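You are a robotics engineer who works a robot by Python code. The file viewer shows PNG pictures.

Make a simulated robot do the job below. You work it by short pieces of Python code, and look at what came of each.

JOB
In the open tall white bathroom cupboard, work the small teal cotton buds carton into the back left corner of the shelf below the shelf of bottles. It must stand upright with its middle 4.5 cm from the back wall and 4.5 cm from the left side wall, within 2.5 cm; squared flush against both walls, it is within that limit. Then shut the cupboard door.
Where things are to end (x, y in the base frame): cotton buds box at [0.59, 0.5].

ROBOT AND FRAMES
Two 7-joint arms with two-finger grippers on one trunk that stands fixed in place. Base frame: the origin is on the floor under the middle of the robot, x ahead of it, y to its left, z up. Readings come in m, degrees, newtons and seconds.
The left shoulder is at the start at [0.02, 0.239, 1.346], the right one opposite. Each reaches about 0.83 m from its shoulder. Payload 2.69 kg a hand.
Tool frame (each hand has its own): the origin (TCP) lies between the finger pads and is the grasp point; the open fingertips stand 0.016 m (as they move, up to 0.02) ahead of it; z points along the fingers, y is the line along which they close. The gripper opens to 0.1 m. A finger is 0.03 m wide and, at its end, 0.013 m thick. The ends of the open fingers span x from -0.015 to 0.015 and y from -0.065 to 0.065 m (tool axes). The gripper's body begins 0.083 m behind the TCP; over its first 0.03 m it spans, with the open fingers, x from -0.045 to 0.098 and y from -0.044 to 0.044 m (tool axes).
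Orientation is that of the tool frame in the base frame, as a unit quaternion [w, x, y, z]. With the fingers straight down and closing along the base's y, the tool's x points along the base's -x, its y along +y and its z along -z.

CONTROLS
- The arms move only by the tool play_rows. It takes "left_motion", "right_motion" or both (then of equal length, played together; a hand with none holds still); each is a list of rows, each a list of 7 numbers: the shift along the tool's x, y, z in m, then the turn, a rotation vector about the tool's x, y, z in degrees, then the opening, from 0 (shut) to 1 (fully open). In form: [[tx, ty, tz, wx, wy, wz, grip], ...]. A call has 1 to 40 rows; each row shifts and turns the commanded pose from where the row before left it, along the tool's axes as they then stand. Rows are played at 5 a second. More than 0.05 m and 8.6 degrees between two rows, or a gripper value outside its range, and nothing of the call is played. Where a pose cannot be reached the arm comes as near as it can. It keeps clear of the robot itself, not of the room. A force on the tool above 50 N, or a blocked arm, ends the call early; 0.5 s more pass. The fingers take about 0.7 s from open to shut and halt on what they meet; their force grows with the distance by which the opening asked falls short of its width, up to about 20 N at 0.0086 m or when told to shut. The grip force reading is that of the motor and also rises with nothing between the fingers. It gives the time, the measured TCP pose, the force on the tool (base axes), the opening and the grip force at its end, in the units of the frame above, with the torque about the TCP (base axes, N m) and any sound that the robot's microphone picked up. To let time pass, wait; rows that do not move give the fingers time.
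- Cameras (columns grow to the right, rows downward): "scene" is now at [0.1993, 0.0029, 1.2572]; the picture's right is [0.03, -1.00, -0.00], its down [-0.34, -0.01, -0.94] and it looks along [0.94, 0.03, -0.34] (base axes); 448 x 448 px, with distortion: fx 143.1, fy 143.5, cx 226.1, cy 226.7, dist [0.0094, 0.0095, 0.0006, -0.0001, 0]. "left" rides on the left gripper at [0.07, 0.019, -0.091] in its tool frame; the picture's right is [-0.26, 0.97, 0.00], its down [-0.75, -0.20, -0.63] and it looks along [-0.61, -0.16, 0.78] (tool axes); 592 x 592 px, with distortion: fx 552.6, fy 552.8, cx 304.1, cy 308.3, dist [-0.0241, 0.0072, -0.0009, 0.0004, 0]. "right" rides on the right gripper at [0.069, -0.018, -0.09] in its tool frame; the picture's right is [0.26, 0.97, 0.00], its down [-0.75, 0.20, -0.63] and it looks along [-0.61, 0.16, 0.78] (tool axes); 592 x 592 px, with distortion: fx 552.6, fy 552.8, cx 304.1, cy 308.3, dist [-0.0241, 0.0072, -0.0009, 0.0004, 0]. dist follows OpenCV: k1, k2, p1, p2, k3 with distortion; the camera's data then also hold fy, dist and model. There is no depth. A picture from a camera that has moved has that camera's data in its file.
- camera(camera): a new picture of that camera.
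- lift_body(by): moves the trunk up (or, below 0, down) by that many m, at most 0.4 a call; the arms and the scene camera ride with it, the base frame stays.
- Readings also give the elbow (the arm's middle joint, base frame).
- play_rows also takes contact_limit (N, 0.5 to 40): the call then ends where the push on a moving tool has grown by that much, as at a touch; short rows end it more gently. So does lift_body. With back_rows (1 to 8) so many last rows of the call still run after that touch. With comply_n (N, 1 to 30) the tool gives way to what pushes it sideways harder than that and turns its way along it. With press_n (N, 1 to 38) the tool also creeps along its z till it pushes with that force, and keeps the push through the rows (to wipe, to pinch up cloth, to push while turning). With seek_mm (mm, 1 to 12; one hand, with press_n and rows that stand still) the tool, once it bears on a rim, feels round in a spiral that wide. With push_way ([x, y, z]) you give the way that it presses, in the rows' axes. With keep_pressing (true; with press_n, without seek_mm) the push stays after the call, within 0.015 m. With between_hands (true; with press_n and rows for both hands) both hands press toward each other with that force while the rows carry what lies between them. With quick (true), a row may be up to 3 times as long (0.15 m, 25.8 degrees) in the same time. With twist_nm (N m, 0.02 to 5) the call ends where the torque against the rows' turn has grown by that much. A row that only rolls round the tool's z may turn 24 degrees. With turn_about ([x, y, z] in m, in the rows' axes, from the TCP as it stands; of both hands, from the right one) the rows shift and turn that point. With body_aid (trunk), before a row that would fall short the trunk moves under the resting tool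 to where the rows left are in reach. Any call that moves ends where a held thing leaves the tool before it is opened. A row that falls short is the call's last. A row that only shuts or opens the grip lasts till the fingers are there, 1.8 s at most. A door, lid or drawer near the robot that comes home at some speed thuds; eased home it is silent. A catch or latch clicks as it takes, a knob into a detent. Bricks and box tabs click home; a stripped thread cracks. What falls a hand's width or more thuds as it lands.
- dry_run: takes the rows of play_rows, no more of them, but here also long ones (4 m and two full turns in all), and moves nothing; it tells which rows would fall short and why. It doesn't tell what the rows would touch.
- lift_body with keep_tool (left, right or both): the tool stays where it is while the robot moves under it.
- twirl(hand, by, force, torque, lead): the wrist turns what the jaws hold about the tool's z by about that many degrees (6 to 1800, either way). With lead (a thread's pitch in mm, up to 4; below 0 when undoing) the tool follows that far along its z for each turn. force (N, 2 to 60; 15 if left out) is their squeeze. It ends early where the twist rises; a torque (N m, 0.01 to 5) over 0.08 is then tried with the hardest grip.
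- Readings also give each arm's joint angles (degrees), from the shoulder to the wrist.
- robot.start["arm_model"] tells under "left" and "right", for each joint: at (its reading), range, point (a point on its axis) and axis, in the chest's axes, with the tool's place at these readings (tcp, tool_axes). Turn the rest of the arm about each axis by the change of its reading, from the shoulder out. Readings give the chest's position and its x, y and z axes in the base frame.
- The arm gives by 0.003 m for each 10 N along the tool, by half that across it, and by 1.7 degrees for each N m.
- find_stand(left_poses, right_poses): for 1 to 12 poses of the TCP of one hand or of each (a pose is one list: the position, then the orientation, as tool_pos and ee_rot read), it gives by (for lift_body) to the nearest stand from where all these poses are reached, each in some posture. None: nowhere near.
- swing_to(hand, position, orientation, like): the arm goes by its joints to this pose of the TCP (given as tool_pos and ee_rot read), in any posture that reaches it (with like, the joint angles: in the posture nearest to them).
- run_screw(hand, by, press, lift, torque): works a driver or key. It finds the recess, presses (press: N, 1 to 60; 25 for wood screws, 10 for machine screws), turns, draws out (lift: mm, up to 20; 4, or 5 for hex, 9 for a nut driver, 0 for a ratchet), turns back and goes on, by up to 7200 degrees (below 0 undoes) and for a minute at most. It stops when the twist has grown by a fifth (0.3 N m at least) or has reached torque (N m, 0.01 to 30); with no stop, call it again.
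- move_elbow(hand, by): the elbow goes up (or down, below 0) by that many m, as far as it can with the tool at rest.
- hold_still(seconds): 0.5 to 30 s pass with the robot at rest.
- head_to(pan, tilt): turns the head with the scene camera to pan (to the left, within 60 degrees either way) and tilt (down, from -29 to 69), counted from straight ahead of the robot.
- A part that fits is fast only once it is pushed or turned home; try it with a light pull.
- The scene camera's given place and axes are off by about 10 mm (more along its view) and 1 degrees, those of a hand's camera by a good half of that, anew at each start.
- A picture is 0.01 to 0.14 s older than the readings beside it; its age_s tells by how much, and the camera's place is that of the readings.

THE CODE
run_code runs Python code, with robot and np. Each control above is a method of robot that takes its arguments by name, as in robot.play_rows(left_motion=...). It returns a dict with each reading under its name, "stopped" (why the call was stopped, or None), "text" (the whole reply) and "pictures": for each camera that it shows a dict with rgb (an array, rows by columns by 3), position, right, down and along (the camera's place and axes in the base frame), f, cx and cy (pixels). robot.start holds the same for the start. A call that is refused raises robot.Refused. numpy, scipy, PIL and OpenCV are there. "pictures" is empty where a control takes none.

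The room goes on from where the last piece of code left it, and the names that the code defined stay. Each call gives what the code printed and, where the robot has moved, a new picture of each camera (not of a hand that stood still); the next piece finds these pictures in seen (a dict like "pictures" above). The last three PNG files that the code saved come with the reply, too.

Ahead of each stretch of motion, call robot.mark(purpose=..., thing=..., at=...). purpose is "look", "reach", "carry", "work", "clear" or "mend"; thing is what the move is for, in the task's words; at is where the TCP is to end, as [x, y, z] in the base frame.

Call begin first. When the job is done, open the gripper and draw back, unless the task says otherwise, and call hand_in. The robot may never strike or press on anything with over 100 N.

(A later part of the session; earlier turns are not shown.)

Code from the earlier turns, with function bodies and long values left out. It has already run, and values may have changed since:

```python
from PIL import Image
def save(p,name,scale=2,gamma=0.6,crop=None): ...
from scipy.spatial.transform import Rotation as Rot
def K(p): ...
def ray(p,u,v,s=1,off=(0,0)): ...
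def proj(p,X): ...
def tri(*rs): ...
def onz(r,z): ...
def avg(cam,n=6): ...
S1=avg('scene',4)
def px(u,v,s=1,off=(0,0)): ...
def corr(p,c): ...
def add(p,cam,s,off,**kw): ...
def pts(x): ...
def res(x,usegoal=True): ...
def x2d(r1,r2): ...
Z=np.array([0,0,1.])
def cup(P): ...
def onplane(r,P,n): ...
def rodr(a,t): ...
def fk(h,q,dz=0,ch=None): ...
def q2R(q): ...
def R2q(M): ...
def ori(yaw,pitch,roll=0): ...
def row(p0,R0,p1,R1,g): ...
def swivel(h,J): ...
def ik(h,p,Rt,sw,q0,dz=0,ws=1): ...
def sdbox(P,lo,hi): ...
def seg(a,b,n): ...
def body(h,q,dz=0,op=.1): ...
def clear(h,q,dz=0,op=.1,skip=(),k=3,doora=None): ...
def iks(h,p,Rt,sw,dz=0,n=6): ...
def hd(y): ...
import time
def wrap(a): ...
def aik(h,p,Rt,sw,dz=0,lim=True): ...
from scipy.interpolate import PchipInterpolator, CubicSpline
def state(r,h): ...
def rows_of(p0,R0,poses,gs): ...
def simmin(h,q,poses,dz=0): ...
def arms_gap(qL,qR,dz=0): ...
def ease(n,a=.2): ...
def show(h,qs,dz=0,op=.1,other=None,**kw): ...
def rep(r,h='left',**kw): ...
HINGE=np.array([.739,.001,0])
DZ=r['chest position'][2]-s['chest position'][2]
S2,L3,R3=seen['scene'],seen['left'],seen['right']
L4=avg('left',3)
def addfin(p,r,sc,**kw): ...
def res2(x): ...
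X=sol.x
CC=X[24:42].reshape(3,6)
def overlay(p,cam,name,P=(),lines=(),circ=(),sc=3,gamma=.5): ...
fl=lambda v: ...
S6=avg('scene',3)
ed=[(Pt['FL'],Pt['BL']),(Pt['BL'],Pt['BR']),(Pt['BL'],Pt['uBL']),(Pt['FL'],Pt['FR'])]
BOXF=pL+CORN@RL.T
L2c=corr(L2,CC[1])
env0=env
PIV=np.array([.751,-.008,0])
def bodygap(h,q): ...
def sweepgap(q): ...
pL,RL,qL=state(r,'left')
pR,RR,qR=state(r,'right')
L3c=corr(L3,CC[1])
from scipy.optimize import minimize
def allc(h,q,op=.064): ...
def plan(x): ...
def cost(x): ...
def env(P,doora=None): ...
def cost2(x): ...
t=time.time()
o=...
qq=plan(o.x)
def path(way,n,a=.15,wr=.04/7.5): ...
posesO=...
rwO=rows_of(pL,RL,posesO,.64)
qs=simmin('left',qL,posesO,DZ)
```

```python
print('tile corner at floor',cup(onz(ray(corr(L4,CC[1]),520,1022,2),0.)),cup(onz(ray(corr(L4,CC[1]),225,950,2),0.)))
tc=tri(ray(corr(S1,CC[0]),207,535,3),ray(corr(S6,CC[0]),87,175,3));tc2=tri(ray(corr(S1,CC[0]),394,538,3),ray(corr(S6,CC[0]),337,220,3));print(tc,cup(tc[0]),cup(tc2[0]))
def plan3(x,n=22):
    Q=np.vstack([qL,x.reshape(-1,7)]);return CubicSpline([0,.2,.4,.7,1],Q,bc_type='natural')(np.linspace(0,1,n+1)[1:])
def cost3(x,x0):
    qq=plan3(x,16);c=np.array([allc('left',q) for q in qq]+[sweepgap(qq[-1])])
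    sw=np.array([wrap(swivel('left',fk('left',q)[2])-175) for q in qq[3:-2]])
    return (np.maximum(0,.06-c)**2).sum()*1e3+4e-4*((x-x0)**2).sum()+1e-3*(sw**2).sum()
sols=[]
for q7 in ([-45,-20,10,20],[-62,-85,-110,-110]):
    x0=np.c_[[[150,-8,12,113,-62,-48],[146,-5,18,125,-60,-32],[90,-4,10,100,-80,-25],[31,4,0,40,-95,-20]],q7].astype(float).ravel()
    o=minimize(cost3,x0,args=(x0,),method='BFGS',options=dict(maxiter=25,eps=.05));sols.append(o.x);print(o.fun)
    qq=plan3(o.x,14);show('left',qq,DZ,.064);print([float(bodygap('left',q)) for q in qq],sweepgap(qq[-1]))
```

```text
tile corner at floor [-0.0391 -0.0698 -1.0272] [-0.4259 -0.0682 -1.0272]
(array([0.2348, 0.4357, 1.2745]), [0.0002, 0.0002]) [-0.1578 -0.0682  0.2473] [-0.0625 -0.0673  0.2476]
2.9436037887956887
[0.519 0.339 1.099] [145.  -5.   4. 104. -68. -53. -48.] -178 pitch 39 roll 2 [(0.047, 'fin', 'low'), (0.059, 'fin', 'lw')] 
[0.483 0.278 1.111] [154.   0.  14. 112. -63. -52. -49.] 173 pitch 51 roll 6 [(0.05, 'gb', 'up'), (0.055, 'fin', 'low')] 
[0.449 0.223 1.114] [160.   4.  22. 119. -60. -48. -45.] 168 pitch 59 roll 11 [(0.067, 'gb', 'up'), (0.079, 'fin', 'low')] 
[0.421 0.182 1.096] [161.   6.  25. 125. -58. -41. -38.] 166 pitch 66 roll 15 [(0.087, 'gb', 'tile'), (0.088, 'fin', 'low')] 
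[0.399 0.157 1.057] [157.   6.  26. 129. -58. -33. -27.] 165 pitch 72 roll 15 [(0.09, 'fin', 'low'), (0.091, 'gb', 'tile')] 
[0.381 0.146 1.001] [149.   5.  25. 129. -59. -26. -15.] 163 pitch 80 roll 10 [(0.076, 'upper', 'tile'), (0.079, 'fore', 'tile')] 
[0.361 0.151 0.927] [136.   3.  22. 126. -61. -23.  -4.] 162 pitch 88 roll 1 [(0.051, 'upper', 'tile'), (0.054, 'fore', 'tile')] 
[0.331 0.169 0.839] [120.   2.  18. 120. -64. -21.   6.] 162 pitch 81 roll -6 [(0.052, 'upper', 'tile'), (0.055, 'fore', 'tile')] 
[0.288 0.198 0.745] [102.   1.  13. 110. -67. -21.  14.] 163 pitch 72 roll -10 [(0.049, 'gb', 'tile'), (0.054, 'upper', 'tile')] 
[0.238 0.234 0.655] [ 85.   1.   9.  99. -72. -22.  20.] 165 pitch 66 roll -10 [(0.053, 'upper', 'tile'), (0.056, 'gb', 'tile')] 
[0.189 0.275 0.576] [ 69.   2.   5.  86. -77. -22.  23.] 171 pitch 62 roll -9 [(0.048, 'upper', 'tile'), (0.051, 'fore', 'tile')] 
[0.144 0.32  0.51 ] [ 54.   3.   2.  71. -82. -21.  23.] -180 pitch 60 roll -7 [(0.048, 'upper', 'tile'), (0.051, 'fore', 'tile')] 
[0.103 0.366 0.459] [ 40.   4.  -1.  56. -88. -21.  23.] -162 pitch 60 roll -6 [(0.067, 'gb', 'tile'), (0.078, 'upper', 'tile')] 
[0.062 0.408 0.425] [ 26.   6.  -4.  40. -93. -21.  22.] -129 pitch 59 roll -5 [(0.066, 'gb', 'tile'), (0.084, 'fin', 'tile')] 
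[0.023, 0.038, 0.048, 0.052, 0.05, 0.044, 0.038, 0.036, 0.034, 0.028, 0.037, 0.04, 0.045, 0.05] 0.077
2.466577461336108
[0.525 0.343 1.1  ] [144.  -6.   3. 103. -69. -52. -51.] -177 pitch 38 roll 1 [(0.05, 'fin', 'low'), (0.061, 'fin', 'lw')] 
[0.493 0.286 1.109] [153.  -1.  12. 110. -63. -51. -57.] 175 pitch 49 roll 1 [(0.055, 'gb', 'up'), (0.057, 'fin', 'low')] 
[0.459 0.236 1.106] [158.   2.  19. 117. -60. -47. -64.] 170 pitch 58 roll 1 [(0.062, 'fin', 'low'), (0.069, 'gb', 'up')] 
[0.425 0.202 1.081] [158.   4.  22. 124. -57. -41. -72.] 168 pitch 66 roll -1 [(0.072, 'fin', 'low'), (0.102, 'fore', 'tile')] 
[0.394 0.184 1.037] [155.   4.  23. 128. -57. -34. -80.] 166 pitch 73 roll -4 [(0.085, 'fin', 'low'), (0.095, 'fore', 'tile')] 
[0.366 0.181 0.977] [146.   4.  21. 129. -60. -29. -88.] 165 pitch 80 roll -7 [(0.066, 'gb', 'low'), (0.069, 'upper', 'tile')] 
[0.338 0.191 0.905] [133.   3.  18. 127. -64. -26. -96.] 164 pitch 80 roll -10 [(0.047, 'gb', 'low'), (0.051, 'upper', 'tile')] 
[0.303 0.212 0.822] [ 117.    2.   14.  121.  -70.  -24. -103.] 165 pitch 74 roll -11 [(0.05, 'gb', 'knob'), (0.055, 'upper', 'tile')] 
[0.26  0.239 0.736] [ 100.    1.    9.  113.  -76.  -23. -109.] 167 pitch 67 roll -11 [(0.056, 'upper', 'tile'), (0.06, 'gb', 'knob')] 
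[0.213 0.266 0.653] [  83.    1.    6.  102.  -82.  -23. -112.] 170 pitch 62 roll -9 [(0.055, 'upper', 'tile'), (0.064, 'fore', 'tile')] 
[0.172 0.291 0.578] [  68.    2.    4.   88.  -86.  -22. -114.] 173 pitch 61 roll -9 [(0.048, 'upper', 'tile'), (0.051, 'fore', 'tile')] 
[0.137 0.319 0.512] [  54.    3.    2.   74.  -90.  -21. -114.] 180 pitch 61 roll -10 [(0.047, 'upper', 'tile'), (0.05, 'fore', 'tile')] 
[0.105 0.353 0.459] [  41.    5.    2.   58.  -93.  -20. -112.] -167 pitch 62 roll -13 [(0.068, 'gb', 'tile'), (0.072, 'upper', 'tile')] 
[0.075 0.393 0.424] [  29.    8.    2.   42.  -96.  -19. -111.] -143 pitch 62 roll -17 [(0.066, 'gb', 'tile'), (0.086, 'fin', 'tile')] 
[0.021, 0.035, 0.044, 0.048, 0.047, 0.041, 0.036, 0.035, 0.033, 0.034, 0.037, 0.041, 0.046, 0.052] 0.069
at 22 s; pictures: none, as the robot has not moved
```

```python
xx=sols[1].copy().reshape(-1,7);xx[0,1]-=3;xx[1,1]-=4;xx[2,1]-=2.5;xx[2,3]-=3;xx[0,0]-=2;xx[1,0]-=2;xx[3]=[31,5,2,42,-100,-16,-108]
spq=CubicSpline([0,.2,.4,.7,1],np.vstack([qL,xx]),bc_type='natural')
tt=np.linspace(0,1,200);PP=np.array([fk('left',q,DZ)[0] for q in spq(tt)]);RRs=Rot.from_matrix([fk('left',q,DZ)[1] for q in spq(tt)])
sl=np.r_[0,np.cumsum(np.maximum(np.linalg.norm(np.diff(PP,axis=0),axis=1),np.degrees((RRs[:-1].inv()*RRs[1:]).magnitude())*.045/7.5))]
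qq=spq(np.interp(ease(24,.12)*sl[-1],sl,tt))
posesO=[fk('left',q,DZ)[:2] for q in qq];rwO=rows_of(pL,RL,posesO,.64)
qs=simmin('left',qL,posesO,DZ);show('left',qs,DZ,.064,other=qR);print([float(bodygap('left',q)) for q in qs],sweepgap(qs[-1]))
print(robot.dry_run(left_motion=rwO)['text'])
```

```text
rows 24 max step 0.0534 8.89
[0.554 0.384 1.095] [135. -12.  -6.  96. -73. -52. -46.] -168 pitch 26 roll 0 [(0.046, 'fin', 'low'), (0.052, 'fin', 'lw')] 0.185
[0.542 0.367 1.094] [138. -11.  -3.  99. -71. -52. -48.] -170 pitch 31 roll 0 [(0.045, 'fin', 'low'), (0.056, 'fin', 'lw')] 0.185
[0.523 0.334 1.095] [144.  -8.   3. 103. -67. -51. -52.] -175 pitch 38 roll -1 [(0.045, 'fin', 'low'), (0.065, 'fin', 'lw')] 0.181
[0.499 0.293 1.098] [150.  -6.   9. 108. -63. -50. -56.] 180 pitch 46 roll -1 [(0.047, 'fin', 'low'), (0.068, 'gb', 'up')] 0.169
[0.475 0.256 1.097] [154.  -3.  15. 113. -61. -48. -60.] 175 pitch 53 roll -2 [(0.045, 'fin', 'low'), (0.073, 'gb', 'up')] 0.154
[0.45  0.227 1.088] [156.  -0.  20. 118. -60. -47. -64.] 172 pitch 58 roll -3 [(0.054, 'fin', 'low'), (0.094, 'gb', 'up')] 0.144
[0.427 0.206 1.071] [156.   2.  23. 122. -60. -45. -68.] 168 pitch 63 roll -4 [(0.062, 'fin', 'low'), (0.105, 'fore', 'tile')] 0.146
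[0.404 0.192 1.048] [154.   4.  25. 126. -61. -42. -71.] 165 pitch 68 roll -6 [(0.076, 'fin', 'low'), (0.095, 'upper', 'tile')] 0.156
[0.384 0.183 1.02 ] [150.   5.  26. 128. -64. -39. -75.] 163 pitch 72 roll -8 [(0.079, 'upper', 'tile'), (0.082, 'fore', 'tile')] 0.172
[0.366 0.18  0.986] [145.   6.  26. 129. -66. -37. -80.] 161 pitch 76 roll -9 [(0.059, 'upper', 'tile'), (0.062, 'fore', 'tile')] 0.191
[0.351 0.181 0.946] [138.   6.  25. 129. -69. -35. -85.] 159 pitch 78 roll -11 [(0.042, 'upper', 'tile'), (0.045, 'fore', 'tile')] 0.21
[0.337 0.188 0.9  ] [129.   6.  23. 126. -72. -34. -90.] 158 pitch 78 roll -12 [(0.033, 'upper', 'tile'), (0.036, 'fore', 'tile')] 0.228
[0.322 0.199 0.85 ] [120.   5.  20. 123. -75. -32. -96.] 158 pitch 75 roll -12 [(0.036, 'upper', 'tile'), (0.039, 'fore', 'tile')] 0.244
[0.305 0.211 0.801] [ 111.    5.   18.  118.  -78.  -31. -100.] 158 pitch 72 roll -12 [(0.04, 'upper', 'tile'), (0.046, 'fore', 'tile')] 0.256
[0.287 0.224 0.752] [ 102.    4.   15.  113.  -81.  -30. -105.] 159 pitch 69 roll -12 [(0.042, 'upper', 'tile'), (0.053, 'fore', 'tile')] 0.265
[0.267 0.238 0.705] [  94.    3.   13.  107.  -84.  -29. -108.] 161 pitch 67 roll -11 [(0.044, 'upper', 'tile'), (0.056, 'fore', 'tile')] 0.283
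[0.245 0.251 0.658] [  85.    3.   11.  100.  -86.  -28. -111.] 163 pitch 65 roll -10 [(0.046, 'upper', 'tile'), (0.055, 'fore', 'tile')] 0.308
[0.223 0.264 0.611] [  76.    2.    9.   93.  -89.  -26. -112.] 165 pitch 64 roll -9 [(0.049, 'upper', 'tile'), (0.052, 'fore', 'tile')] 0.337
[0.201 0.275 0.564] [  67.    2.    7.   84.  -91.  -25. -113.] 167 pitch 65 roll -9 [(0.045, 'upper', 'tile'), (0.048, 'fore', 'tile')] 0.366
[0.178 0.289 0.518] [  58.    3.    6.   75.  -94.  -23. -113.] 170 pitch 65 roll -9 [(0.047, 'upper', 'tile'), (0.05, 'fore', 'tile')] 0.388
[0.154 0.306 0.473] [  48.    3.    5.   63.  -96.  -20. -112.] 176 pitch 67 roll -9 [(0.06, 'upper', 'tile'), (0.063, 'fore', 'tile')] 0.388
[0.131 0.325 0.438] [  39.    4.    3.   52.  -98.  -18. -110.] -175 pitch 68 roll -11 [(0.073, 'gb', 'tile'), (0.085, 'upper', 'tile')] 0.388
[0.115 0.34  0.42 ] [  33.    5.    3.   45. -100.  -17. -109.] -166 pitch 69 roll -12 [(0.076, 'gb', 'tile'), (0.085, 'fin', 'base')] 0.388
[0.11  0.345 0.415] [  31.    5.    3.   42. -100.  -16. -108.] -162 pitch 69 roll -12 [(0.077, 'gb', 'tile'), (0.084, 'fin', 'base')] 0.388
[0.007, 0.01, 0.016, 0.024, 0.032, 0.038, 0.042, 0.045, 0.046, 0.045, 0.044, 0.043, 0.043, 0.042, 0.04, 0.039, 0.038, 0.036, 0.038, 0.039, 0.041, 0.043, 0.045, 0.046] 0.062
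every row is in reach
at 22 s; pictures: scene
```

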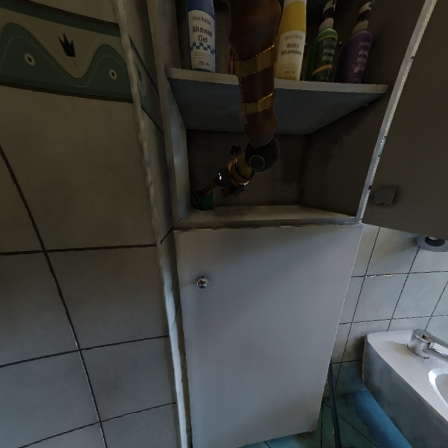

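```python
ee=ease(28,.12);qq=spq(np.interp(ee*sl[-1],sl,tt))
posesO=[(fk('left',q,DZ)[0]+np.array([.008,-.014,0])*np.sin(np.pi*e)**2,fk('left',q,DZ)[1]) for q,e in zip(qq,ee)]
print(robot.dry_run(left_motion=rows_of(pL,RL,posesO,.64))['text'])
robot.mark(purpose="clear",thing="cupboard door's swing",at=fl(posesO[-1][0]))
r=robot.play_rows(left_motion=rows_of(pL,RL,posesO[:12],.64));rep(r)
pL,RL,qL=state(r,'left');qs=simmin('left',qL,posesO[12:],DZ);cmin=min(clear('left',q,DZ,.064)[0] for q in qs);print(cmin)
if r['stopped'] is None and cmin[0]>.04:
    r=robot.play_rows(left_motion=rows_of(pL,RL,posesO[12:],.64));rep(r);pL,RL,qL=state(r,'left');print('sweep gap',sweepgap(qL))
```

```text
rows 28 max step 0.0466 7.61
every row is in reach
rows 12 max step 0.0409 7.61
t 25.5 stopped None | p [0.3697 0.1681 0.977 ] yaw 20.5 pitch 76.8 roll -9.7
 q [142.3   4.9  26.8 126.7 -64.5 -37.4 -82.8] sw 160.0 elbow [0.2393, 0.2542, 1.4349] [0.2648 0.2531 1.431 ] model err [ 0.0019  0.0004 -0.0007] chest [0.0206, 0.0006, 1.1959] [0.9999, 0.0, -0.0171]
 F [0.4, -0.4, -0.4] T [0.0, 0.0, 0.0] open 0.0635 gf 0.0 [(0.058, 'upper', 'tile'), (0.061, 'fore', 'tile'), (0.074, 'gb', 'low')]
{"left joints allow a turn about the tool's z of": [90.0, -140.0]}
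(0.041, 'upper', 'tile')
rows 16 max step 0.0466 7.61
t 29.9 stopped None | p [0.1121 0.3455 0.4121] yaw -27.0 pitch 68.6 roll -12.2
 q [  29.9    5.8    4.9   38.7  -93.6  -17.  -117.4] sw -166.0 elbow [0.1534, 0.2685, 0.9057] [0.1721 0.2689 0.9005] model err [ 0.0029 -0.0003 -0.0008] chest [0.0207, 0.0006, 1.1958] [0.9999, -0.0001, -0.0172]
 F [-0.3, -0.3, 0.7] T [0.03, -0.01, -0.01] open 0.0635 gf 0.1 [(0.073, 'gb', 'tile'), (0.081, 'fin', 'base'), (0.091, 'fin', 'tile')]
{"left joints allow a turn about the tool's z of": [50.0, -360.0]}
sweep gap 0.064
at 30 s; pictures: scene, left
```

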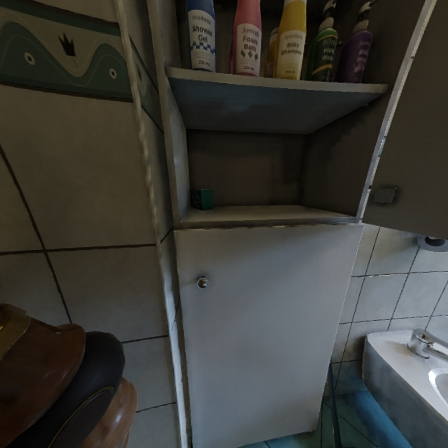

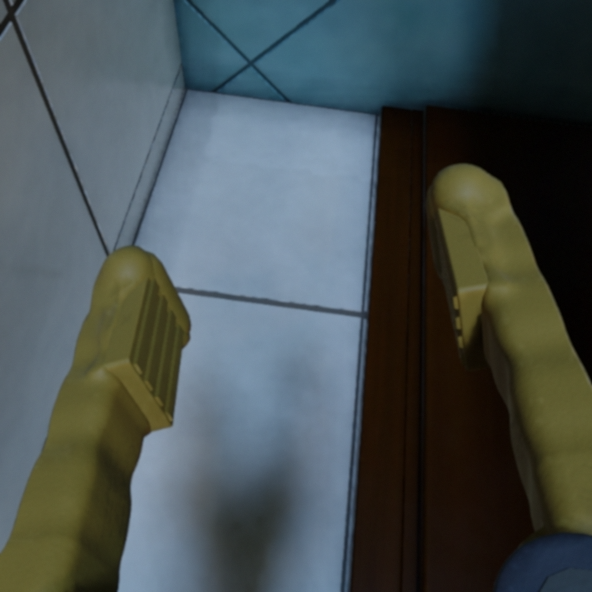

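```python
S9=avg('scene',4);overlay(S9,0,'t.png',BOXF,ed,sc=10);Image.open('t.png').crop((1600,1600,2500,2400)).save('a.png')
import os;os.remove('t.png')
robot.mark(purpose="look",thing="cupboard door",at=fl(pR))
r=robot.head_to(pan=-55,tilt=0)
S10=avg('scene',3);e=np.array([.393,-.407,1.014]);overlay(S10,0,'b.png',[],[(e,e+.9*Z),(e,HINGE+1.014*Z)]);print(S10['position'])
```

```text
[ 0.163  -0.0753  1.144 ]
at 32 s; pictures: scene, a.png, b.png
```

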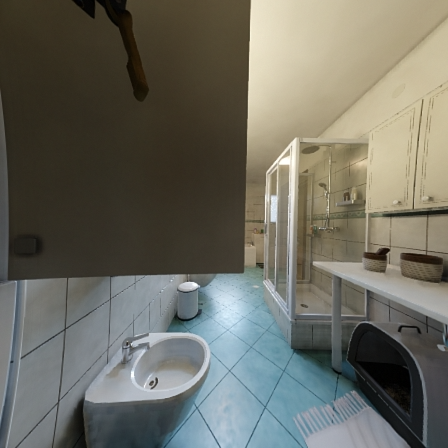

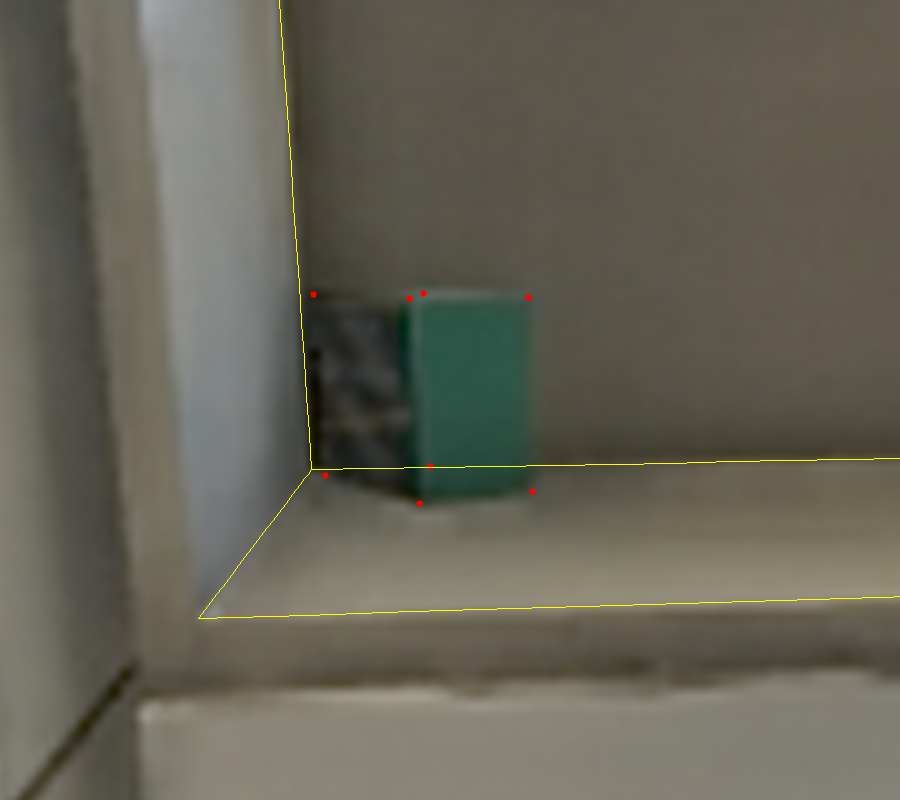

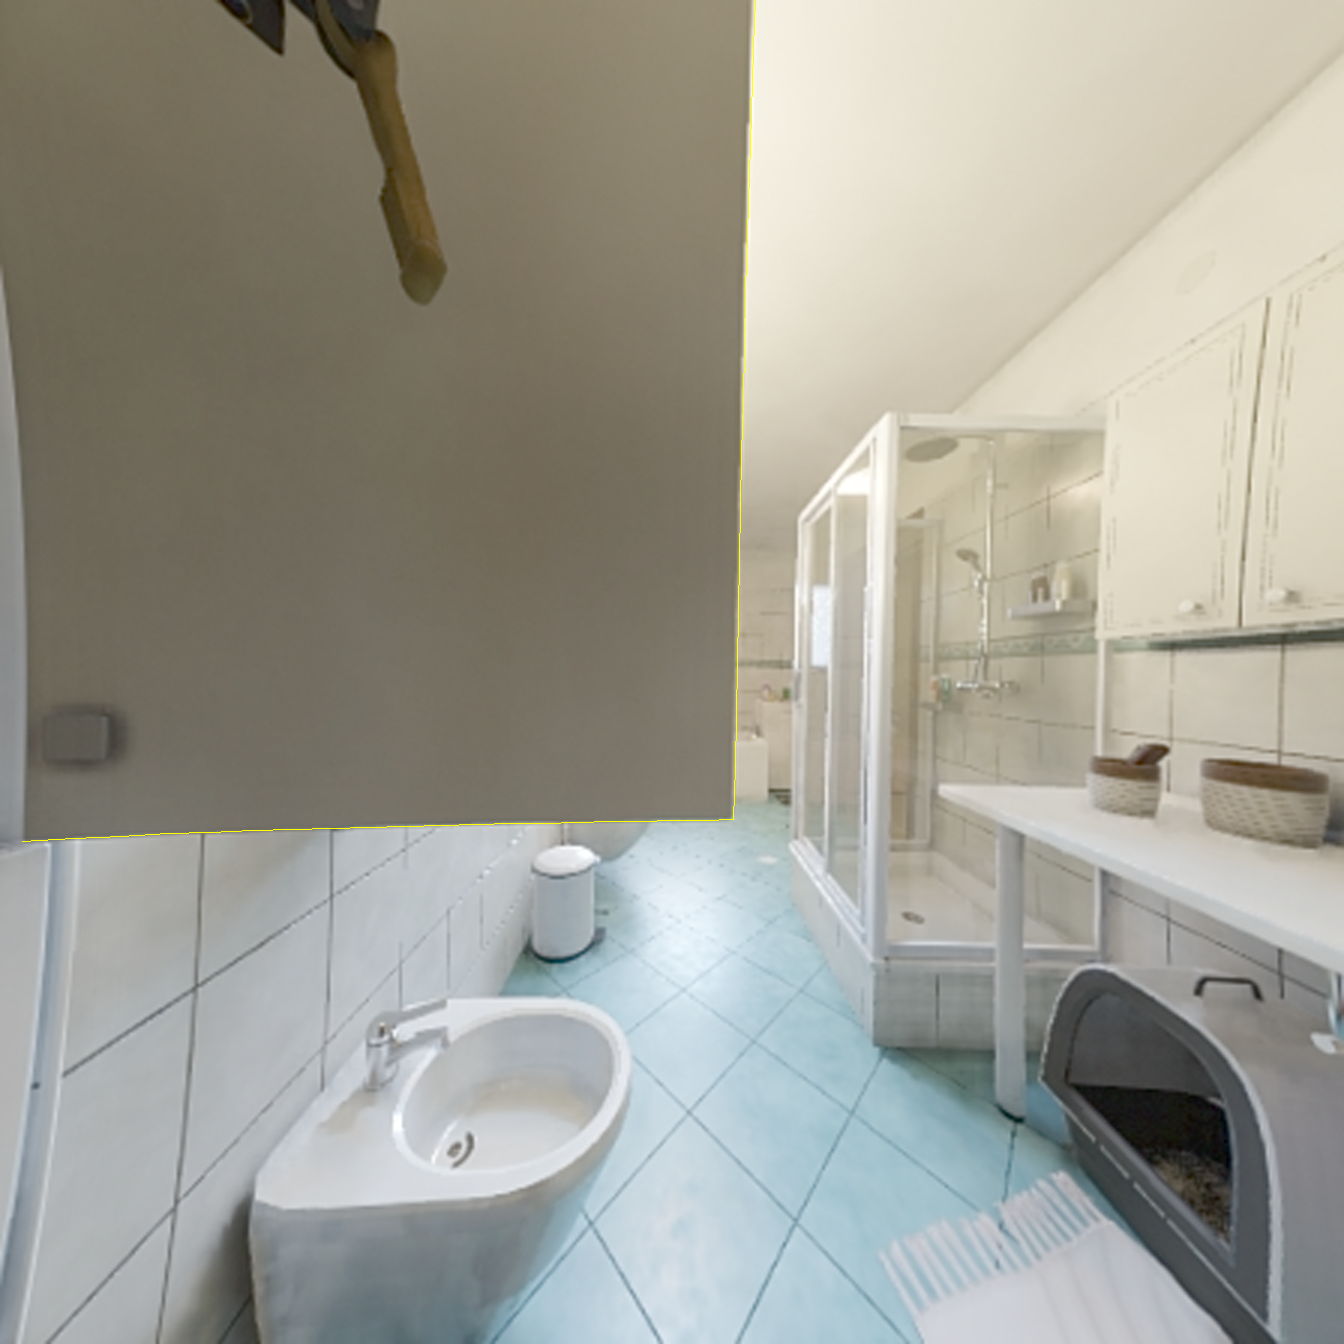

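```python
pR,RR,qR=state(r,'right');print(pR,qR)
def dframe(a): return hd(a),hd(a+90)   # along hinge->edge, outward normal
def dpt(a,rad,out,z): e,n=dframe(a);return PIV+rad*e+out*n+z*Z
e_,n_=dframe(229.6);print('inner face offset from pivot',(HINGE-PIV)@n_,(HINGE-PIV)@e_)
ZP=1.25
way=[[*pR,180,89.9],[.345,-.235,1.315,140,66],[.305,-.375,1.275,100,42],[.335,-.47,1.255,78,29],[*dpt(229.6,.565,.06,ZP),70,22]]
posesR=path(way,21,.15);rwR=rows_of(pR,RR,posesR,np.clip(np.linspace(1,-.2,21),0,1))
qs=simmin('right',qR,posesR,DZ)
for q,w in zip(qs,rwR): show('right',[q],DZ,w[6]*.1)
print([float(bodygap('right',q)) for q in qs])
print(robot.dry_run(right_motion=rwR)['text'])
```

```text
[ 0.4196 -0.0997  1.357 ] [158.5   8.5  45.   69.  -22.  -99.6  37.5]
inner face offset from pivot -0.014971538800009027 0.0009235940449269429
rows 21 max step 0.0353 8.33
[ 0.417 -0.103  1.356] [ 159.    9.   45.   70.  -22. -100.   38.] 150 pitch 90 roll 0 [(0.112, 'gb', 'door'), (0.121, 'fin', 'door')] 
[ 0.411 -0.114  1.353] [ 160.   11.   43.   72.  -21. -100.   41.] 150 pitch 87 roll 0 [(0.107, 'gb', 'door'), (0.122, 'fin', 'door')] 
[ 0.401 -0.133  1.347] [ 161.   13.   41.   75.  -19. -101.   45.] 149 pitch 84 roll 0 [(0.098, 'gb', 'door'), (0.111, 'fore', 'door')] 
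[ 0.388 -0.156  1.34 ] [ 162.   16.   38.   79.  -17. -102.   49.] 147 pitch 80 roll 0 [(0.087, 'gb', 'door'), (0.092, 'fore', 'door')] 
[ 0.375 -0.178  1.333] [ 164.   20.   35.   82.  -15. -102.   54.] 145 pitch 76 roll 0 [(0.073, 'fore', 'door'), (0.073, 'wr', 'door')] 
[ 0.363 -0.2    1.326] [ 166.   23.   32.   85.  -13. -102.   58.] 142 pitch 72 roll 0 [(0.053, 'fore', 'door'), (0.053, 'wr', 'door')] 
[ 0.352 -0.222  1.319] [ 168.   27.   28.   88.  -11. -102.   62.] 139 pitch 69 roll 0 [(0.034, 'fore', 'door'), (0.034, 'wr', 'door')] 
[ 0.341 -0.242  1.313] [ 170.   31.   24.   91.  -10. -102.   66.] 136 pitch 65 roll 0 [(0.015, 'fore', 'door'), (0.015, 'wr', 'door')] 
[ 0.334 -0.262  1.299] [ 170.   37.   23.   93.  -10. -102.   72.] 130 pitch 60 roll -1 [(-0.007, 'fore', 'door'), (-0.007, 'wr', 'door')] 
[ 0.327 -0.282  1.289] [ 170.   45.   24.   95.  -12. -102.   81.] 120 pitch 56 roll -2 [(-0.025, 'fore', 'door'), (-0.025, 'wr', 'door')] 
[ 0.32  -0.303  1.284] [ 170.   56.   29.   97.  -16. -103.   91.] 107 pitch 52 roll -2 [(-0.037, 'fore', 'door'), (-0.037, 'wr', 'door')] 
[ 0.312 -0.326  1.284] [ 170.   66.   35.   97.  -20. -104.  102.] 93 pitch 49 roll -1 [(-0.003, 'wr', 'door'), (-0.002, 'gb', 'door')] 
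[ 0.307 -0.353  1.28 ] [ 170.   75.   39.   97.  -23. -106.  110.] 81 pitch 45 roll 0 [(0.02, 'gb', 'door'), (0.022, 'wr', 'door')] 
[ 0.305 -0.383  1.273] [ 170.   84.   43.   95.  -27. -108.  116.] 71 pitch 41 roll 0 [(0.034, 'gb', 'door'), (0.049, 'fin', 'door')] 
[ 0.305 -0.416  1.266] [ 170.   90.   47.   92.  -30. -110.  121.] 62 pitch 37 roll 0 [(0.04, 'gb', 'door'), (0.061, 'fin', 'door')] 
[ 0.313 -0.447  1.26 ] [ 170.   94.   49.   88.  -33. -110.  122.] 58 pitch 33 roll 0 [(0.056, 'fin', 'door'), (0.064, 'gb', 'door')] 
[ 0.333 -0.469  1.255] [ 169.   94.   48.   83.  -34. -107.  121.] 58 pitch 29 roll 0 [(0.053, 'fin', 'door'), (0.085, 'gb', 'door')] 
[ 0.367 -0.478  1.252] [ 166.   91.   43.   78.  -31. -101.  116.] 66 pitch 26 roll 0 [(0.041, 'fin', 'door'), (0.097, 'gb', 'door')] 
[ 0.401 -0.479  1.251] [162.  85.  39.  74. -25. -95. 110.] 76 pitch 24 roll 0 [(0.032, 'fin', 'door'), (0.092, 'gb', 'door')] 
[ 0.423 -0.478  1.25 ] [157.  82.  38.  71. -20. -92. 106.] 83 pitch 22 roll 0 [(0.033, 'fin', 'door'), (0.085, 'gb', 'door')] 
[ 0.431 -0.477  1.25 ] [156.  80.  38.  70. -18. -91. 105.] 85 pitch 22 roll 0 [(0.036, 'fin', 'door'), (0.083, 'gb', 'door')] 
[0.056, 0.059, 0.065, 0.072, 0.08, 0.088, 0.096, 0.104, 0.115, 0.129, 0.144, 0.157, 0.165, 0.17, 0.172, 0.172, 0.172, 0.172, 0.171, 0.169, 0.169]
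every row is in reach
at 32 s; pictures: scene
```

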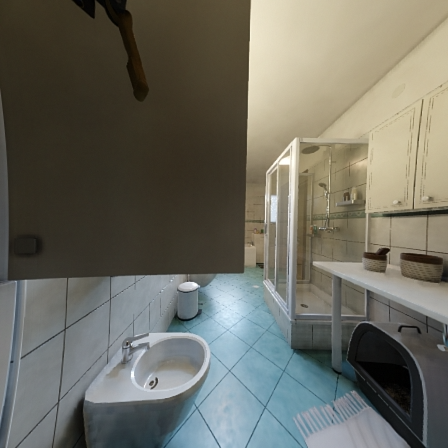

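```python
ZP=1.235
def wr_of(p,yaw,pit): return [*(np.array(p)-.205*ori(yaw,pit)[:,2]),yaw,pit]
PH=dpt(229.6,.55,.07,ZP)
way=[wr_of(pR,180,89.9),[.35,-.215,1.43,142,68],[.295,-.355,1.335,104,44],[.285,-.52,1.295,82,25],wr_of(PH,76,17)]
posesR=[(p+.205*Rm[:,2],Rm) for p,Rm in path(way,21,.15)];gsR=np.clip(np.linspace(1,-.6,21),0,1);rwR=rows_of(pR,RR,posesR,gsR)
qs=simmin('right',qR,posesR,DZ)
for q,w in zip(qs,rwR): show('right',[q],DZ,w[6]*.1)
print([float(bodygap('right',q)) for q in qs])
def pushpose(a,out=.014):
    rad=np.interp(a,[135,229.6],[.37,.465]);yaw=PchipInterpolator([130,135,160,190,229.6,235],[58,60,78,92,80,78])(a)
    Rm=ori(yaw,17);return dpt(a,rad,out,ZP)-.008*Rm[:,2],Rm
angs=np.linspace(229.6,135,15);posesD=[pushpose(a) for a in angs]
qd=simmin('right',qs[-1],posesD,DZ)
for q,a in zip(qd,angs):
    HINGE=PIV-.015*hd(a+90);print(round(a),end=' ');show('right',[q],DZ,0,doora=a,skip=('fin',))
HINGE=PIV-.015*hd(229.6+90)
print([float(bodygap('right',q)) for q in qd])
print(robot.dry_run(right_motion=rwR+rows_of(*posesR[-1],posesD,0))['text'])
```

```text
rows 21 max step 0.0497 8.95
[ 0.415 -0.103  1.353] [159.  10.  45.  72. -21. -99.  39.] 150 pitch 89 roll 0 [(0.114, 'gb', 'door'), (0.123, 'fin', 'door')] 
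[ 0.4   -0.114  1.34 ] [161.  12.  43.  77. -20. -97.  43.] 150 pitch 87 roll 0 [(0.115, 'gb', 'door'), (0.131, 'fin', 'door')] 
[ 0.377 -0.129  1.319] [164.  15.  41.  86. -18. -95.  49.] 149 pitch 84 roll 0 [(0.118, 'gb', 'door'), (0.13, 'fore', 'door')] 
[ 0.349 -0.144  1.294] [167.  19.  38.  95. -15. -92.  55.] 148 pitch 79 roll 0 [(0.123, 'gb', 'door'), (0.126, 'fore', 'door')] 
[ 0.323 -0.156  1.271] [170.  23.  34. 103. -12. -88.  62.] 147 pitch 75 roll 0 [(0.122, 'fore', 'door'), (0.122, 'wr', 'door')] 
[ 0.302 -0.164  1.247] [170.  28.  33. 110. -11. -85.  70.] 142 pitch 70 roll 0 [(0.114, 'fore', 'door'), (0.114, 'wr', 'door')] 
[ 0.284 -0.17   1.23 ] [170.  35.  33. 116. -12. -81.  79.] 135 pitch 66 roll -1 [(0.11, 'fore', 'door'), (0.11, 'wr', 'door')] 
[ 0.27  -0.173  1.216] [170.  42.  33. 121. -13. -78.  87.] 128 pitch 62 roll -1 [(0.105, 'fore', 'door'), (0.105, 'wr', 'door')] 
[ 0.262 -0.178  1.205] [170.  49.  33. 125. -15. -75.  96.] 120 pitch 57 roll -1 [(0.098, 'fore', 'door'), (0.098, 'wr', 'door')] 
[ 0.257 -0.185  1.197] [170.  58.  33. 129. -18. -73. 105.] 111 pitch 53 roll 0 [(0.089, 'fore', 'door'), (0.089, 'wr', 'door')] 
[ 0.257 -0.197  1.193] [170.  69.  34. 131. -23. -73. 115.] 99 pitch 48 roll 0 [(0.078, 'fore', 'door'), (0.078, 'wr', 'door')] 
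[ 0.26  -0.216  1.192] [170.  82.  36. 131. -28. -75. 124.] 85 pitch 43 roll 0 [(0.065, 'fore', 'door'), (0.065, 'wr', 'door')] 
[ 0.268 -0.244  1.194] [170.  94.  40. 130. -33. -80. 131.] 71 pitch 37 roll 0 [(0.063, 'fore', 'door'), (0.063, 'wr', 'door')] 
[ 0.281 -0.279  1.199] [170. 103.  43. 126. -36. -85. 135.] 61 pitch 32 roll 0 [(0.064, 'gb', 'door'), (0.069, 'wr', 'door')] 
[ 0.3   -0.318  1.205] [170. 107.  45. 119. -37. -88. 134.] 56 pitch 27 roll 0 [(0.054, 'gb', 'door'), (0.058, 'wr', 'door')] 
[ 0.325 -0.356  1.212] [170. 107.  45. 110. -36. -89. 130.] 56 pitch 23 roll 0 [(0.026, 'gb', 'door'), (0.051, 'wr', 'door')] 
[ 0.357 -0.393  1.219] [170. 102.  40.  99. -33. -89. 123.] 62 pitch 21 roll 0 [(0.025, 'gb', 'door'), (0.026, 'fin', 'door')] 
[ 0.393 -0.426  1.226] [169.  91.  31.  86. -23. -88. 110.] 75 pitch 19 roll 0 [(-0.001, 'fin', 'door'), (0.054, 'gb', 'door')] 
[ 0.423 -0.452  1.231] [159.  79.  26.  73.  -9. -90.  97.] 92 pitch 18 roll 0 [(0.012, 'fin', 'door'), (0.076, 'gb', 'door')] 
[ 0.442 -0.467  1.234] [151.  73.  27.  65.  -2. -94.  91.] 101 pitch 17 roll 0 [(0.036, 'fin', 'door'), (0.085, 'gb', 'door')] 
[ 0.448 -0.472  1.235] [148.  71.  28.  61.  -0. -95.  90.] 104 pitch 17 roll 0 [(0.044, 'fin', 'door'), (0.089, 'gb', 'door')] 
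[0.057, 0.062, 0.071, 0.08, 0.088, 0.084, 0.064, 0.049, 0.039, 0.036, 0.038, 0.049, 0.07, 0.101, 0.14, 0.169, 0.171, 0.172, 0.168, 0.164, 0.163]
230 [ 0.459 -0.379  1.237] [150.  70.  29.  79.   0. -82.  92.] 103 pitch 17 roll 0 [(0.001, 'gb', 'door'), (0.03, 'wr', 'door')] 
223 [ 0.424 -0.337  1.237] [159.  76.  27.  93.  -5. -76.  99.] 96 pitch 17 roll 0 [(0.013, 'gb', 'door'), (0.041, 'wr', 'door')] 
216 [ 0.394 -0.293  1.237] [165.  79.  26. 104.  -9. -70. 104.] 92 pitch 17 roll 0 [(0.025, 'gb', 'door'), (0.054, 'wr', 'door')] 
209 [ 0.37  -0.246  1.237] [166.  79.  27. 113.  -8. -64. 106.] 92 pitch 17 roll 0 [(0.037, 'gb', 'door'), (0.065, 'wr', 'door')] 
203 [ 0.352 -0.197  1.237] [163.  75.  29. 120.  -4. -56. 104.] 96 pitch 17 roll 0 [(0.047, 'gb', 'door'), (0.073, 'wr', 'door')] 
196 [ 0.34  -0.147  1.237] [158.  69.  33. 126.   2. -47. 100.] 103 pitch 17 roll 0 [(0.056, 'gb', 'door'), (0.078, 'wr', 'door')] 
189 [ 0.334 -0.096  1.237] [152.  62.  40. 129.   8. -38.  96.] 108 pitch 17 roll 0 [(0.063, 'gb', 'door'), (0.081, 'wr', 'door')] 
182 [ 0.334 -0.046  1.237] [146.  55.  48. 131.  15. -28.  94.] 113 pitch 17 roll 0 [(0.068, 'gb', 'door'), (0.082, 'wr', 'door')] 
176 [0.34  0.002 1.237] [140.  47.  56. 132.  21. -16.  92.] 116 pitch 17 roll 0 [(0.068, 'gb', 'door'), (0.082, 'wr', 'door')] 
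169 [0.351 0.049 1.237] [134.  39.  64. 130.  24.  -5.  92.] 117 pitch 17 roll 0 [(0.065, 'gb', 'door'), (0.081, 'wr', 'door')] 
162 [0.367 0.094 1.237] [130.  31.  69. 126.  26.   4.  94.] 118 pitch 17 roll 0 [(0.063, 'gb', 'door'), (0.081, 'wr', 'door')] 
155 [0.389 0.135 1.237] [128.  23.  71. 120.  27.  11.  95.] 120 pitch 17 roll 0 [(0.061, 'gb', 'door'), (0.08, 'wr', 'door')] 
149 [0.414 0.173 1.237] [127.  15.  72. 113.  29.  17.  97.] 122 pitch 17 roll 0 [(0.059, 'gb', 'door'), (0.08, 'wr', 'door')] 
142 [0.443 0.207 1.237] [127.   8.  72. 105.  31.  20.  98.] 125 pitch 17 roll 0 [(0.058, 'gb', 'door'), (0.079, 'wr', 'door')] 
135 [0.476 0.237 1.237] [127.   0.  70.  94.  34.  20.  99.] 129 pitch 17 roll 0 [(0.055, 'gb', 'door'), (0.078, 'wr', 'door')] 
[0.161, 0.166, 0.169, 0.14, 0.108, 0.094, 0.086, 0.085, 0.088, 0.097, 0.095, 0.077, 0.058, 0.04, 0.023]
rows 15 max step 0.0942 5.34
every row is in reach
at 32 s; pictures: scene
```

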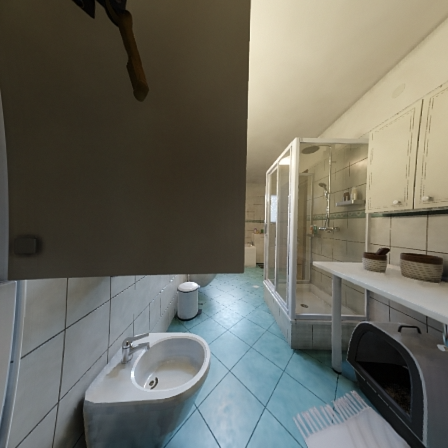

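```python
PH=dpt(229.6,.56,.065,ZP)
way=[wr_of(pR,180,89.9),[.355,-.22,1.44,143,69],[.30,-.365,1.345,110,46],[.295,-.53,1.31,92,28],wr_of([.355,-.455,1.23],87,20),wr_of(PH,87,17)]
n=26
posesR=[(p+.205*Rm[:,2],Rm) for p,Rm in path(way,n,.13)];gsR=np.clip(np.linspace(1,-.7,n),0,1);rwR=rows_of(pR,RR,posesR,gsR)
qs=simmin('right',qR,posesR,DZ)
for q,w in list(zip(qs,rwR))[6:]: show('right',[q],DZ,w[6]*.1)
print([float(bodygap('right',q)) for q in qs])
def pushpose(a,out=.014):
    rad=np.interp(a,[135,229.6],[.39,.47]);yaw=PchipInterpolator([130,135,160,190,229.6,235],[78,80,93,101,95,93])(a)
    Rm=ori(yaw,17);return dpt(a,rad,out,ZP)-.008*Rm[:,2],Rm
posesD=[pushpose(a) for a in angs]
qd=simmin('right',qs[-1],posesD,DZ)
for q,a in zip(qd,angs):
    HINGE=PIV-.015*hd(a+90);print(round(a),end=' ');show('right',[q],DZ,0,doora=a,skip=('fin',))
HINGE=PIV-.015*hd(229.6+90)
print([float(bodygap('right',q)) for q in qd])
print(robot.dry_run(right_motion=rwR+rows_of(*posesR[-1],posesD[::2],0))['text'])
```

```text
rows 26 max step 0.0378 6.96
[ 0.312 -0.169  1.259] [170.  27.  33. 107. -12. -87.  67.] 142 pitch 72 roll 0 [(0.109, 'fore', 'door'), (0.109, 'wr', 'door')] 
[ 0.296 -0.177  1.243] [170.  33.  33. 112. -13. -85.  75.] 136 pitch 68 roll -1 [(0.104, 'fore', 'door'), (0.104, 'wr', 'door')] 
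[ 0.281 -0.183  1.23 ] [170.  40.  34. 117. -14. -83.  83.] 129 pitch 64 roll -1 [(0.099, 'fore', 'door'), (0.099, 'wr', 'door')] 
[ 0.269 -0.19   1.219] [170.  47.  34. 121. -15. -81.  90.] 122 pitch 61 roll -1 [(0.093, 'fore', 'door'), (0.093, 'wr', 'door')] 
[ 0.259 -0.198  1.21 ] [170.  55.  34. 125. -18. -80.  98.] 113 pitch 57 roll 0 [(0.086, 'fore', 'door'), (0.086, 'wr', 'door')] 
[ 0.253 -0.207  1.204] [170.  63.  35. 127. -21. -79. 105.] 104 pitch 53 roll 0 [(0.077, 'fore', 'door'), (0.077, 'wr', 'door')] 
[ 0.251 -0.219  1.199] [170.  72.  36. 128. -24. -80. 113.] 94 pitch 49 roll 0 [(0.066, 'fore', 'door'), (0.066, 'wr', 'door')] 
[ 0.252 -0.235  1.197] [170.  81.  37. 129. -27. -83. 119.] 85 pitch 45 roll 0 [(0.056, 'fore', 'door'), (0.056, 'wr', 'door')] 
[ 0.256 -0.254  1.198] [170.  89.  39. 127. -29. -86. 124.] 75 pitch 41 roll 0 [(0.054, 'fore', 'door'), (0.054, 'wr', 'door')] 
[ 0.263 -0.277  1.201] [170.  96.  41. 124. -31. -90. 127.] 68 pitch 37 roll 0 [(0.06, 'fore', 'door'), (0.06, 'wr', 'door')] 
[ 0.272 -0.304  1.206] [170. 101.  43. 120. -31. -93. 128.] 62 pitch 33 roll 0 [(0.06, 'gb', 'door'), (0.063, 'wr', 'door')] 
[ 0.283 -0.335  1.211] [170. 103.  44. 114. -31. -96. 127.] 59 pitch 29 roll 0 [(0.058, 'gb', 'door'), (0.061, 'wr', 'door')] 
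[ 0.296 -0.368  1.217] [170. 104.  45. 106. -31. -99. 125.] 57 pitch 26 roll 0 [(0.048, 'gb', 'door'), (0.067, 'wr', 'door')] 
[ 0.311 -0.402  1.222] [ 170.  102.   43.   98.  -29. -102.  121.] 59 pitch 24 roll 0 [(0.045, 'gb', 'door'), (0.063, 'fin', 'door')] 
[ 0.331 -0.433  1.227] [ 170.   97.   39.   88.  -26. -104.  114.] 65 pitch 22 roll 0 [(0.043, 'fin', 'door'), (0.061, 'gb', 'door')] 
[ 0.356 -0.456  1.23 ] [ 166.   88.   32.   78.  -19. -104.  103.] 77 pitch 20 roll 0 [(0.03, 'fin', 'door'), (0.082, 'gb', 'door')] 
[ 0.388 -0.469  1.233] [ 155.   77.   28.   67.   -8. -105.   92.] 95 pitch 19 roll 0 [(0.026, 'fin', 'door'), (0.096, 'gb', 'door')] 
[ 0.415 -0.474  1.234] [ 145.   70.   29.   58.    0. -107.   86.] 105 pitch 18 roll 0 [(0.03, 'fin', 'door'), (0.102, 'gb', 'door')] 
[ 0.432 -0.476  1.235] [ 138.   66.   30.   52.    4. -110.   83.] 111 pitch 17 roll 0 [(0.036, 'fin', 'door'), (0.105, 'gb', 'door')] 
[ 0.438 -0.477  1.235] [ 136.   65.   31.   49.    6. -111.   83.] 112 pitch 17 roll 0 [(0.039, 'fin', 'door'), (0.105, 'gb', 'door')] 
[0.056, 0.06, 0.066, 0.074, 0.081, 0.087, 0.096, 0.081, 0.069, 0.061, 0.058, 0.06, 0.065, 0.074, 0.087, 0.106, 0.13, 0.159, 0.17, 0.171, 0.172, 0.172, 0.167, 0.161, 0.157, 0.156]
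230 [ 0.458 -0.383  1.237] [ 136.   60.   33.   63.    8. -101.   82.] 114 pitch 17 roll 0 [(0.021, 'gb', 'door'), (0.05, 'wr', 'door')] 
223 [ 0.421 -0.342  1.237] [147.  66.  31.  81.   3. -92.  87.] 107 pitch 17 roll 0 [(0.031, 'gb', 'door'), (0.06, 'wr', 'door')] 
216 [ 0.39  -0.297  1.237] [153.  70.  30.  95.   0. -84.  91.] 102 pitch 17 roll 0 [(0.041, 'gb', 'door'), (0.069, 'wr', 'door')] 
209 [ 0.364 -0.25   1.237] [157.  72.  30. 106.  -0. -75.  94.] 100 pitch 17 roll 0 [(0.05, 'gb', 'door'), (0.075, 'wr', 'door')] 
203 [ 0.345 -0.2    1.237] [157.  70.  31. 115.   2. -67.  95.] 102 pitch 17 roll 0 [(0.058, 'gb', 'door'), (0.079, 'wr', 'door')] 
196 [ 0.332 -0.149  1.237] [154.  65.  35. 121.   6. -57.  93.] 106 pitch 17 roll 0 [(0.065, 'gb', 'door'), (0.081, 'wr', 'door')] 
189 [ 0.324 -0.098  1.237] [150.  58.  40. 125.  12. -48.  90.] 111 pitch 17 roll 0 [(0.068, 'gb', 'door'), (0.082, 'wr', 'door')] 
182 [ 0.323 -0.047  1.237] [145.  51.  47. 127.  18. -39.  87.] 115 pitch 17 roll 0 [(0.062, 'gb', 'door'), (0.081, 'wr', 'door')] 
176 [0.328 0.003 1.237] [140.  44.  54. 126.  24. -30.  85.] 118 pitch 17 roll 0 [(0.058, 'gb', 'door'), (0.079, 'wr', 'door')] 
169 [0.339 0.052 1.237] [135.  36.  60. 124.  29. -22.  83.] 120 pitch 17 roll 0 [(0.053, 'gb', 'door'), (0.077, 'wr', 'door')] 
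162 [0.354 0.098 1.237] [131.  29.  64. 119.  31. -16.  83.] 121 pitch 17 roll 0 [(0.048, 'gb', 'door'), (0.074, 'wr', 'door')] 
155 [0.375 0.142 1.237] [128.  21.  67. 112.  33. -12.  84.] 122 pitch 17 roll 0 [(0.044, 'gb', 'door'), (0.071, 'wr', 'door')] 
149 [0.401 0.182 1.237] [126.  14.  68. 104.  35.  -9.  85.] 124 pitch 17 roll 0 [(0.04, 'gb', 'door'), (0.068, 'wr', 'door')] 
142 [0.431 0.218 1.237] [125.   7.  68.  95.  36.  -7.  86.] 126 pitch 17 roll 0 [(0.037, 'gb', 'door'), (0.065, 'wr', 'door')] 
135 [0.464 0.25  1.237] [125.  -0.  66.  85.  37.  -8.  88.] 130 pitch 17 roll 0 [(0.032, 'gb', 'door'), (0.061, 'wr', 'door')] 
[0.15, 0.158, 0.162, 0.141, 0.102, 0.084, 0.076, 0.075, 0.081, 0.092, 0.09, 0.073, 0.056, 0.039, 0.022]
rows 8 max step 0.1093 8.0
every row is in reach
at 32 s; pictures: scene
```

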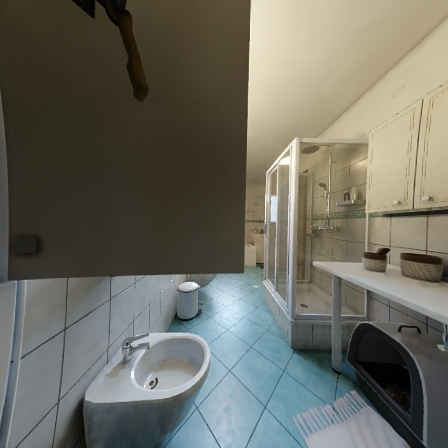

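```python
robot.mark(purpose="reach",thing="cupboard door",at=fl(pushpose(229.6)[0]))
r=robot.play_rows(right_motion=rwR);rep(r,'right')
R11=avg('right',2);S11=avg('scene',2)
overlay(R11,2,'a.png',[dpt(229.6,.47,.03,1.16)],[(e,e+.4*Z),(dpt(229.6,.535,.002,1.014),dpt(229.6,0,.002,1.014))],sc=2,gamma=.7)
```

```text
t 38.3 stopped None | p [ 0.4353 -0.4773  1.2354] yaw 87.0 pitch 17.0 roll 0.1
 q [ 128.9   68.    47.9   49.4   -2.5 -110.5   87.8] sw 101.0 elbow [0.1407, -0.528, 1.2687] [ 0.1661 -0.5294  1.2668] model err [ 0.002   0.0007 -0.0006] chest [0.0207, 0.0005, 1.1958] [0.9999, 0.0, -0.0171]
 F [-0.1, 0.3, 0.7] T [0.03, -0.02, -0.01] open 0.0 gf 19.3 [(0.039, 'fin', 'door'), (0.105, 'gb', 'door'), (0.121, 'wr', 'door')]
{"right joints allow a turn about the tool's z of": [100.0, -270.0]}
at 38 s; pictures: scene, right, a.png
```

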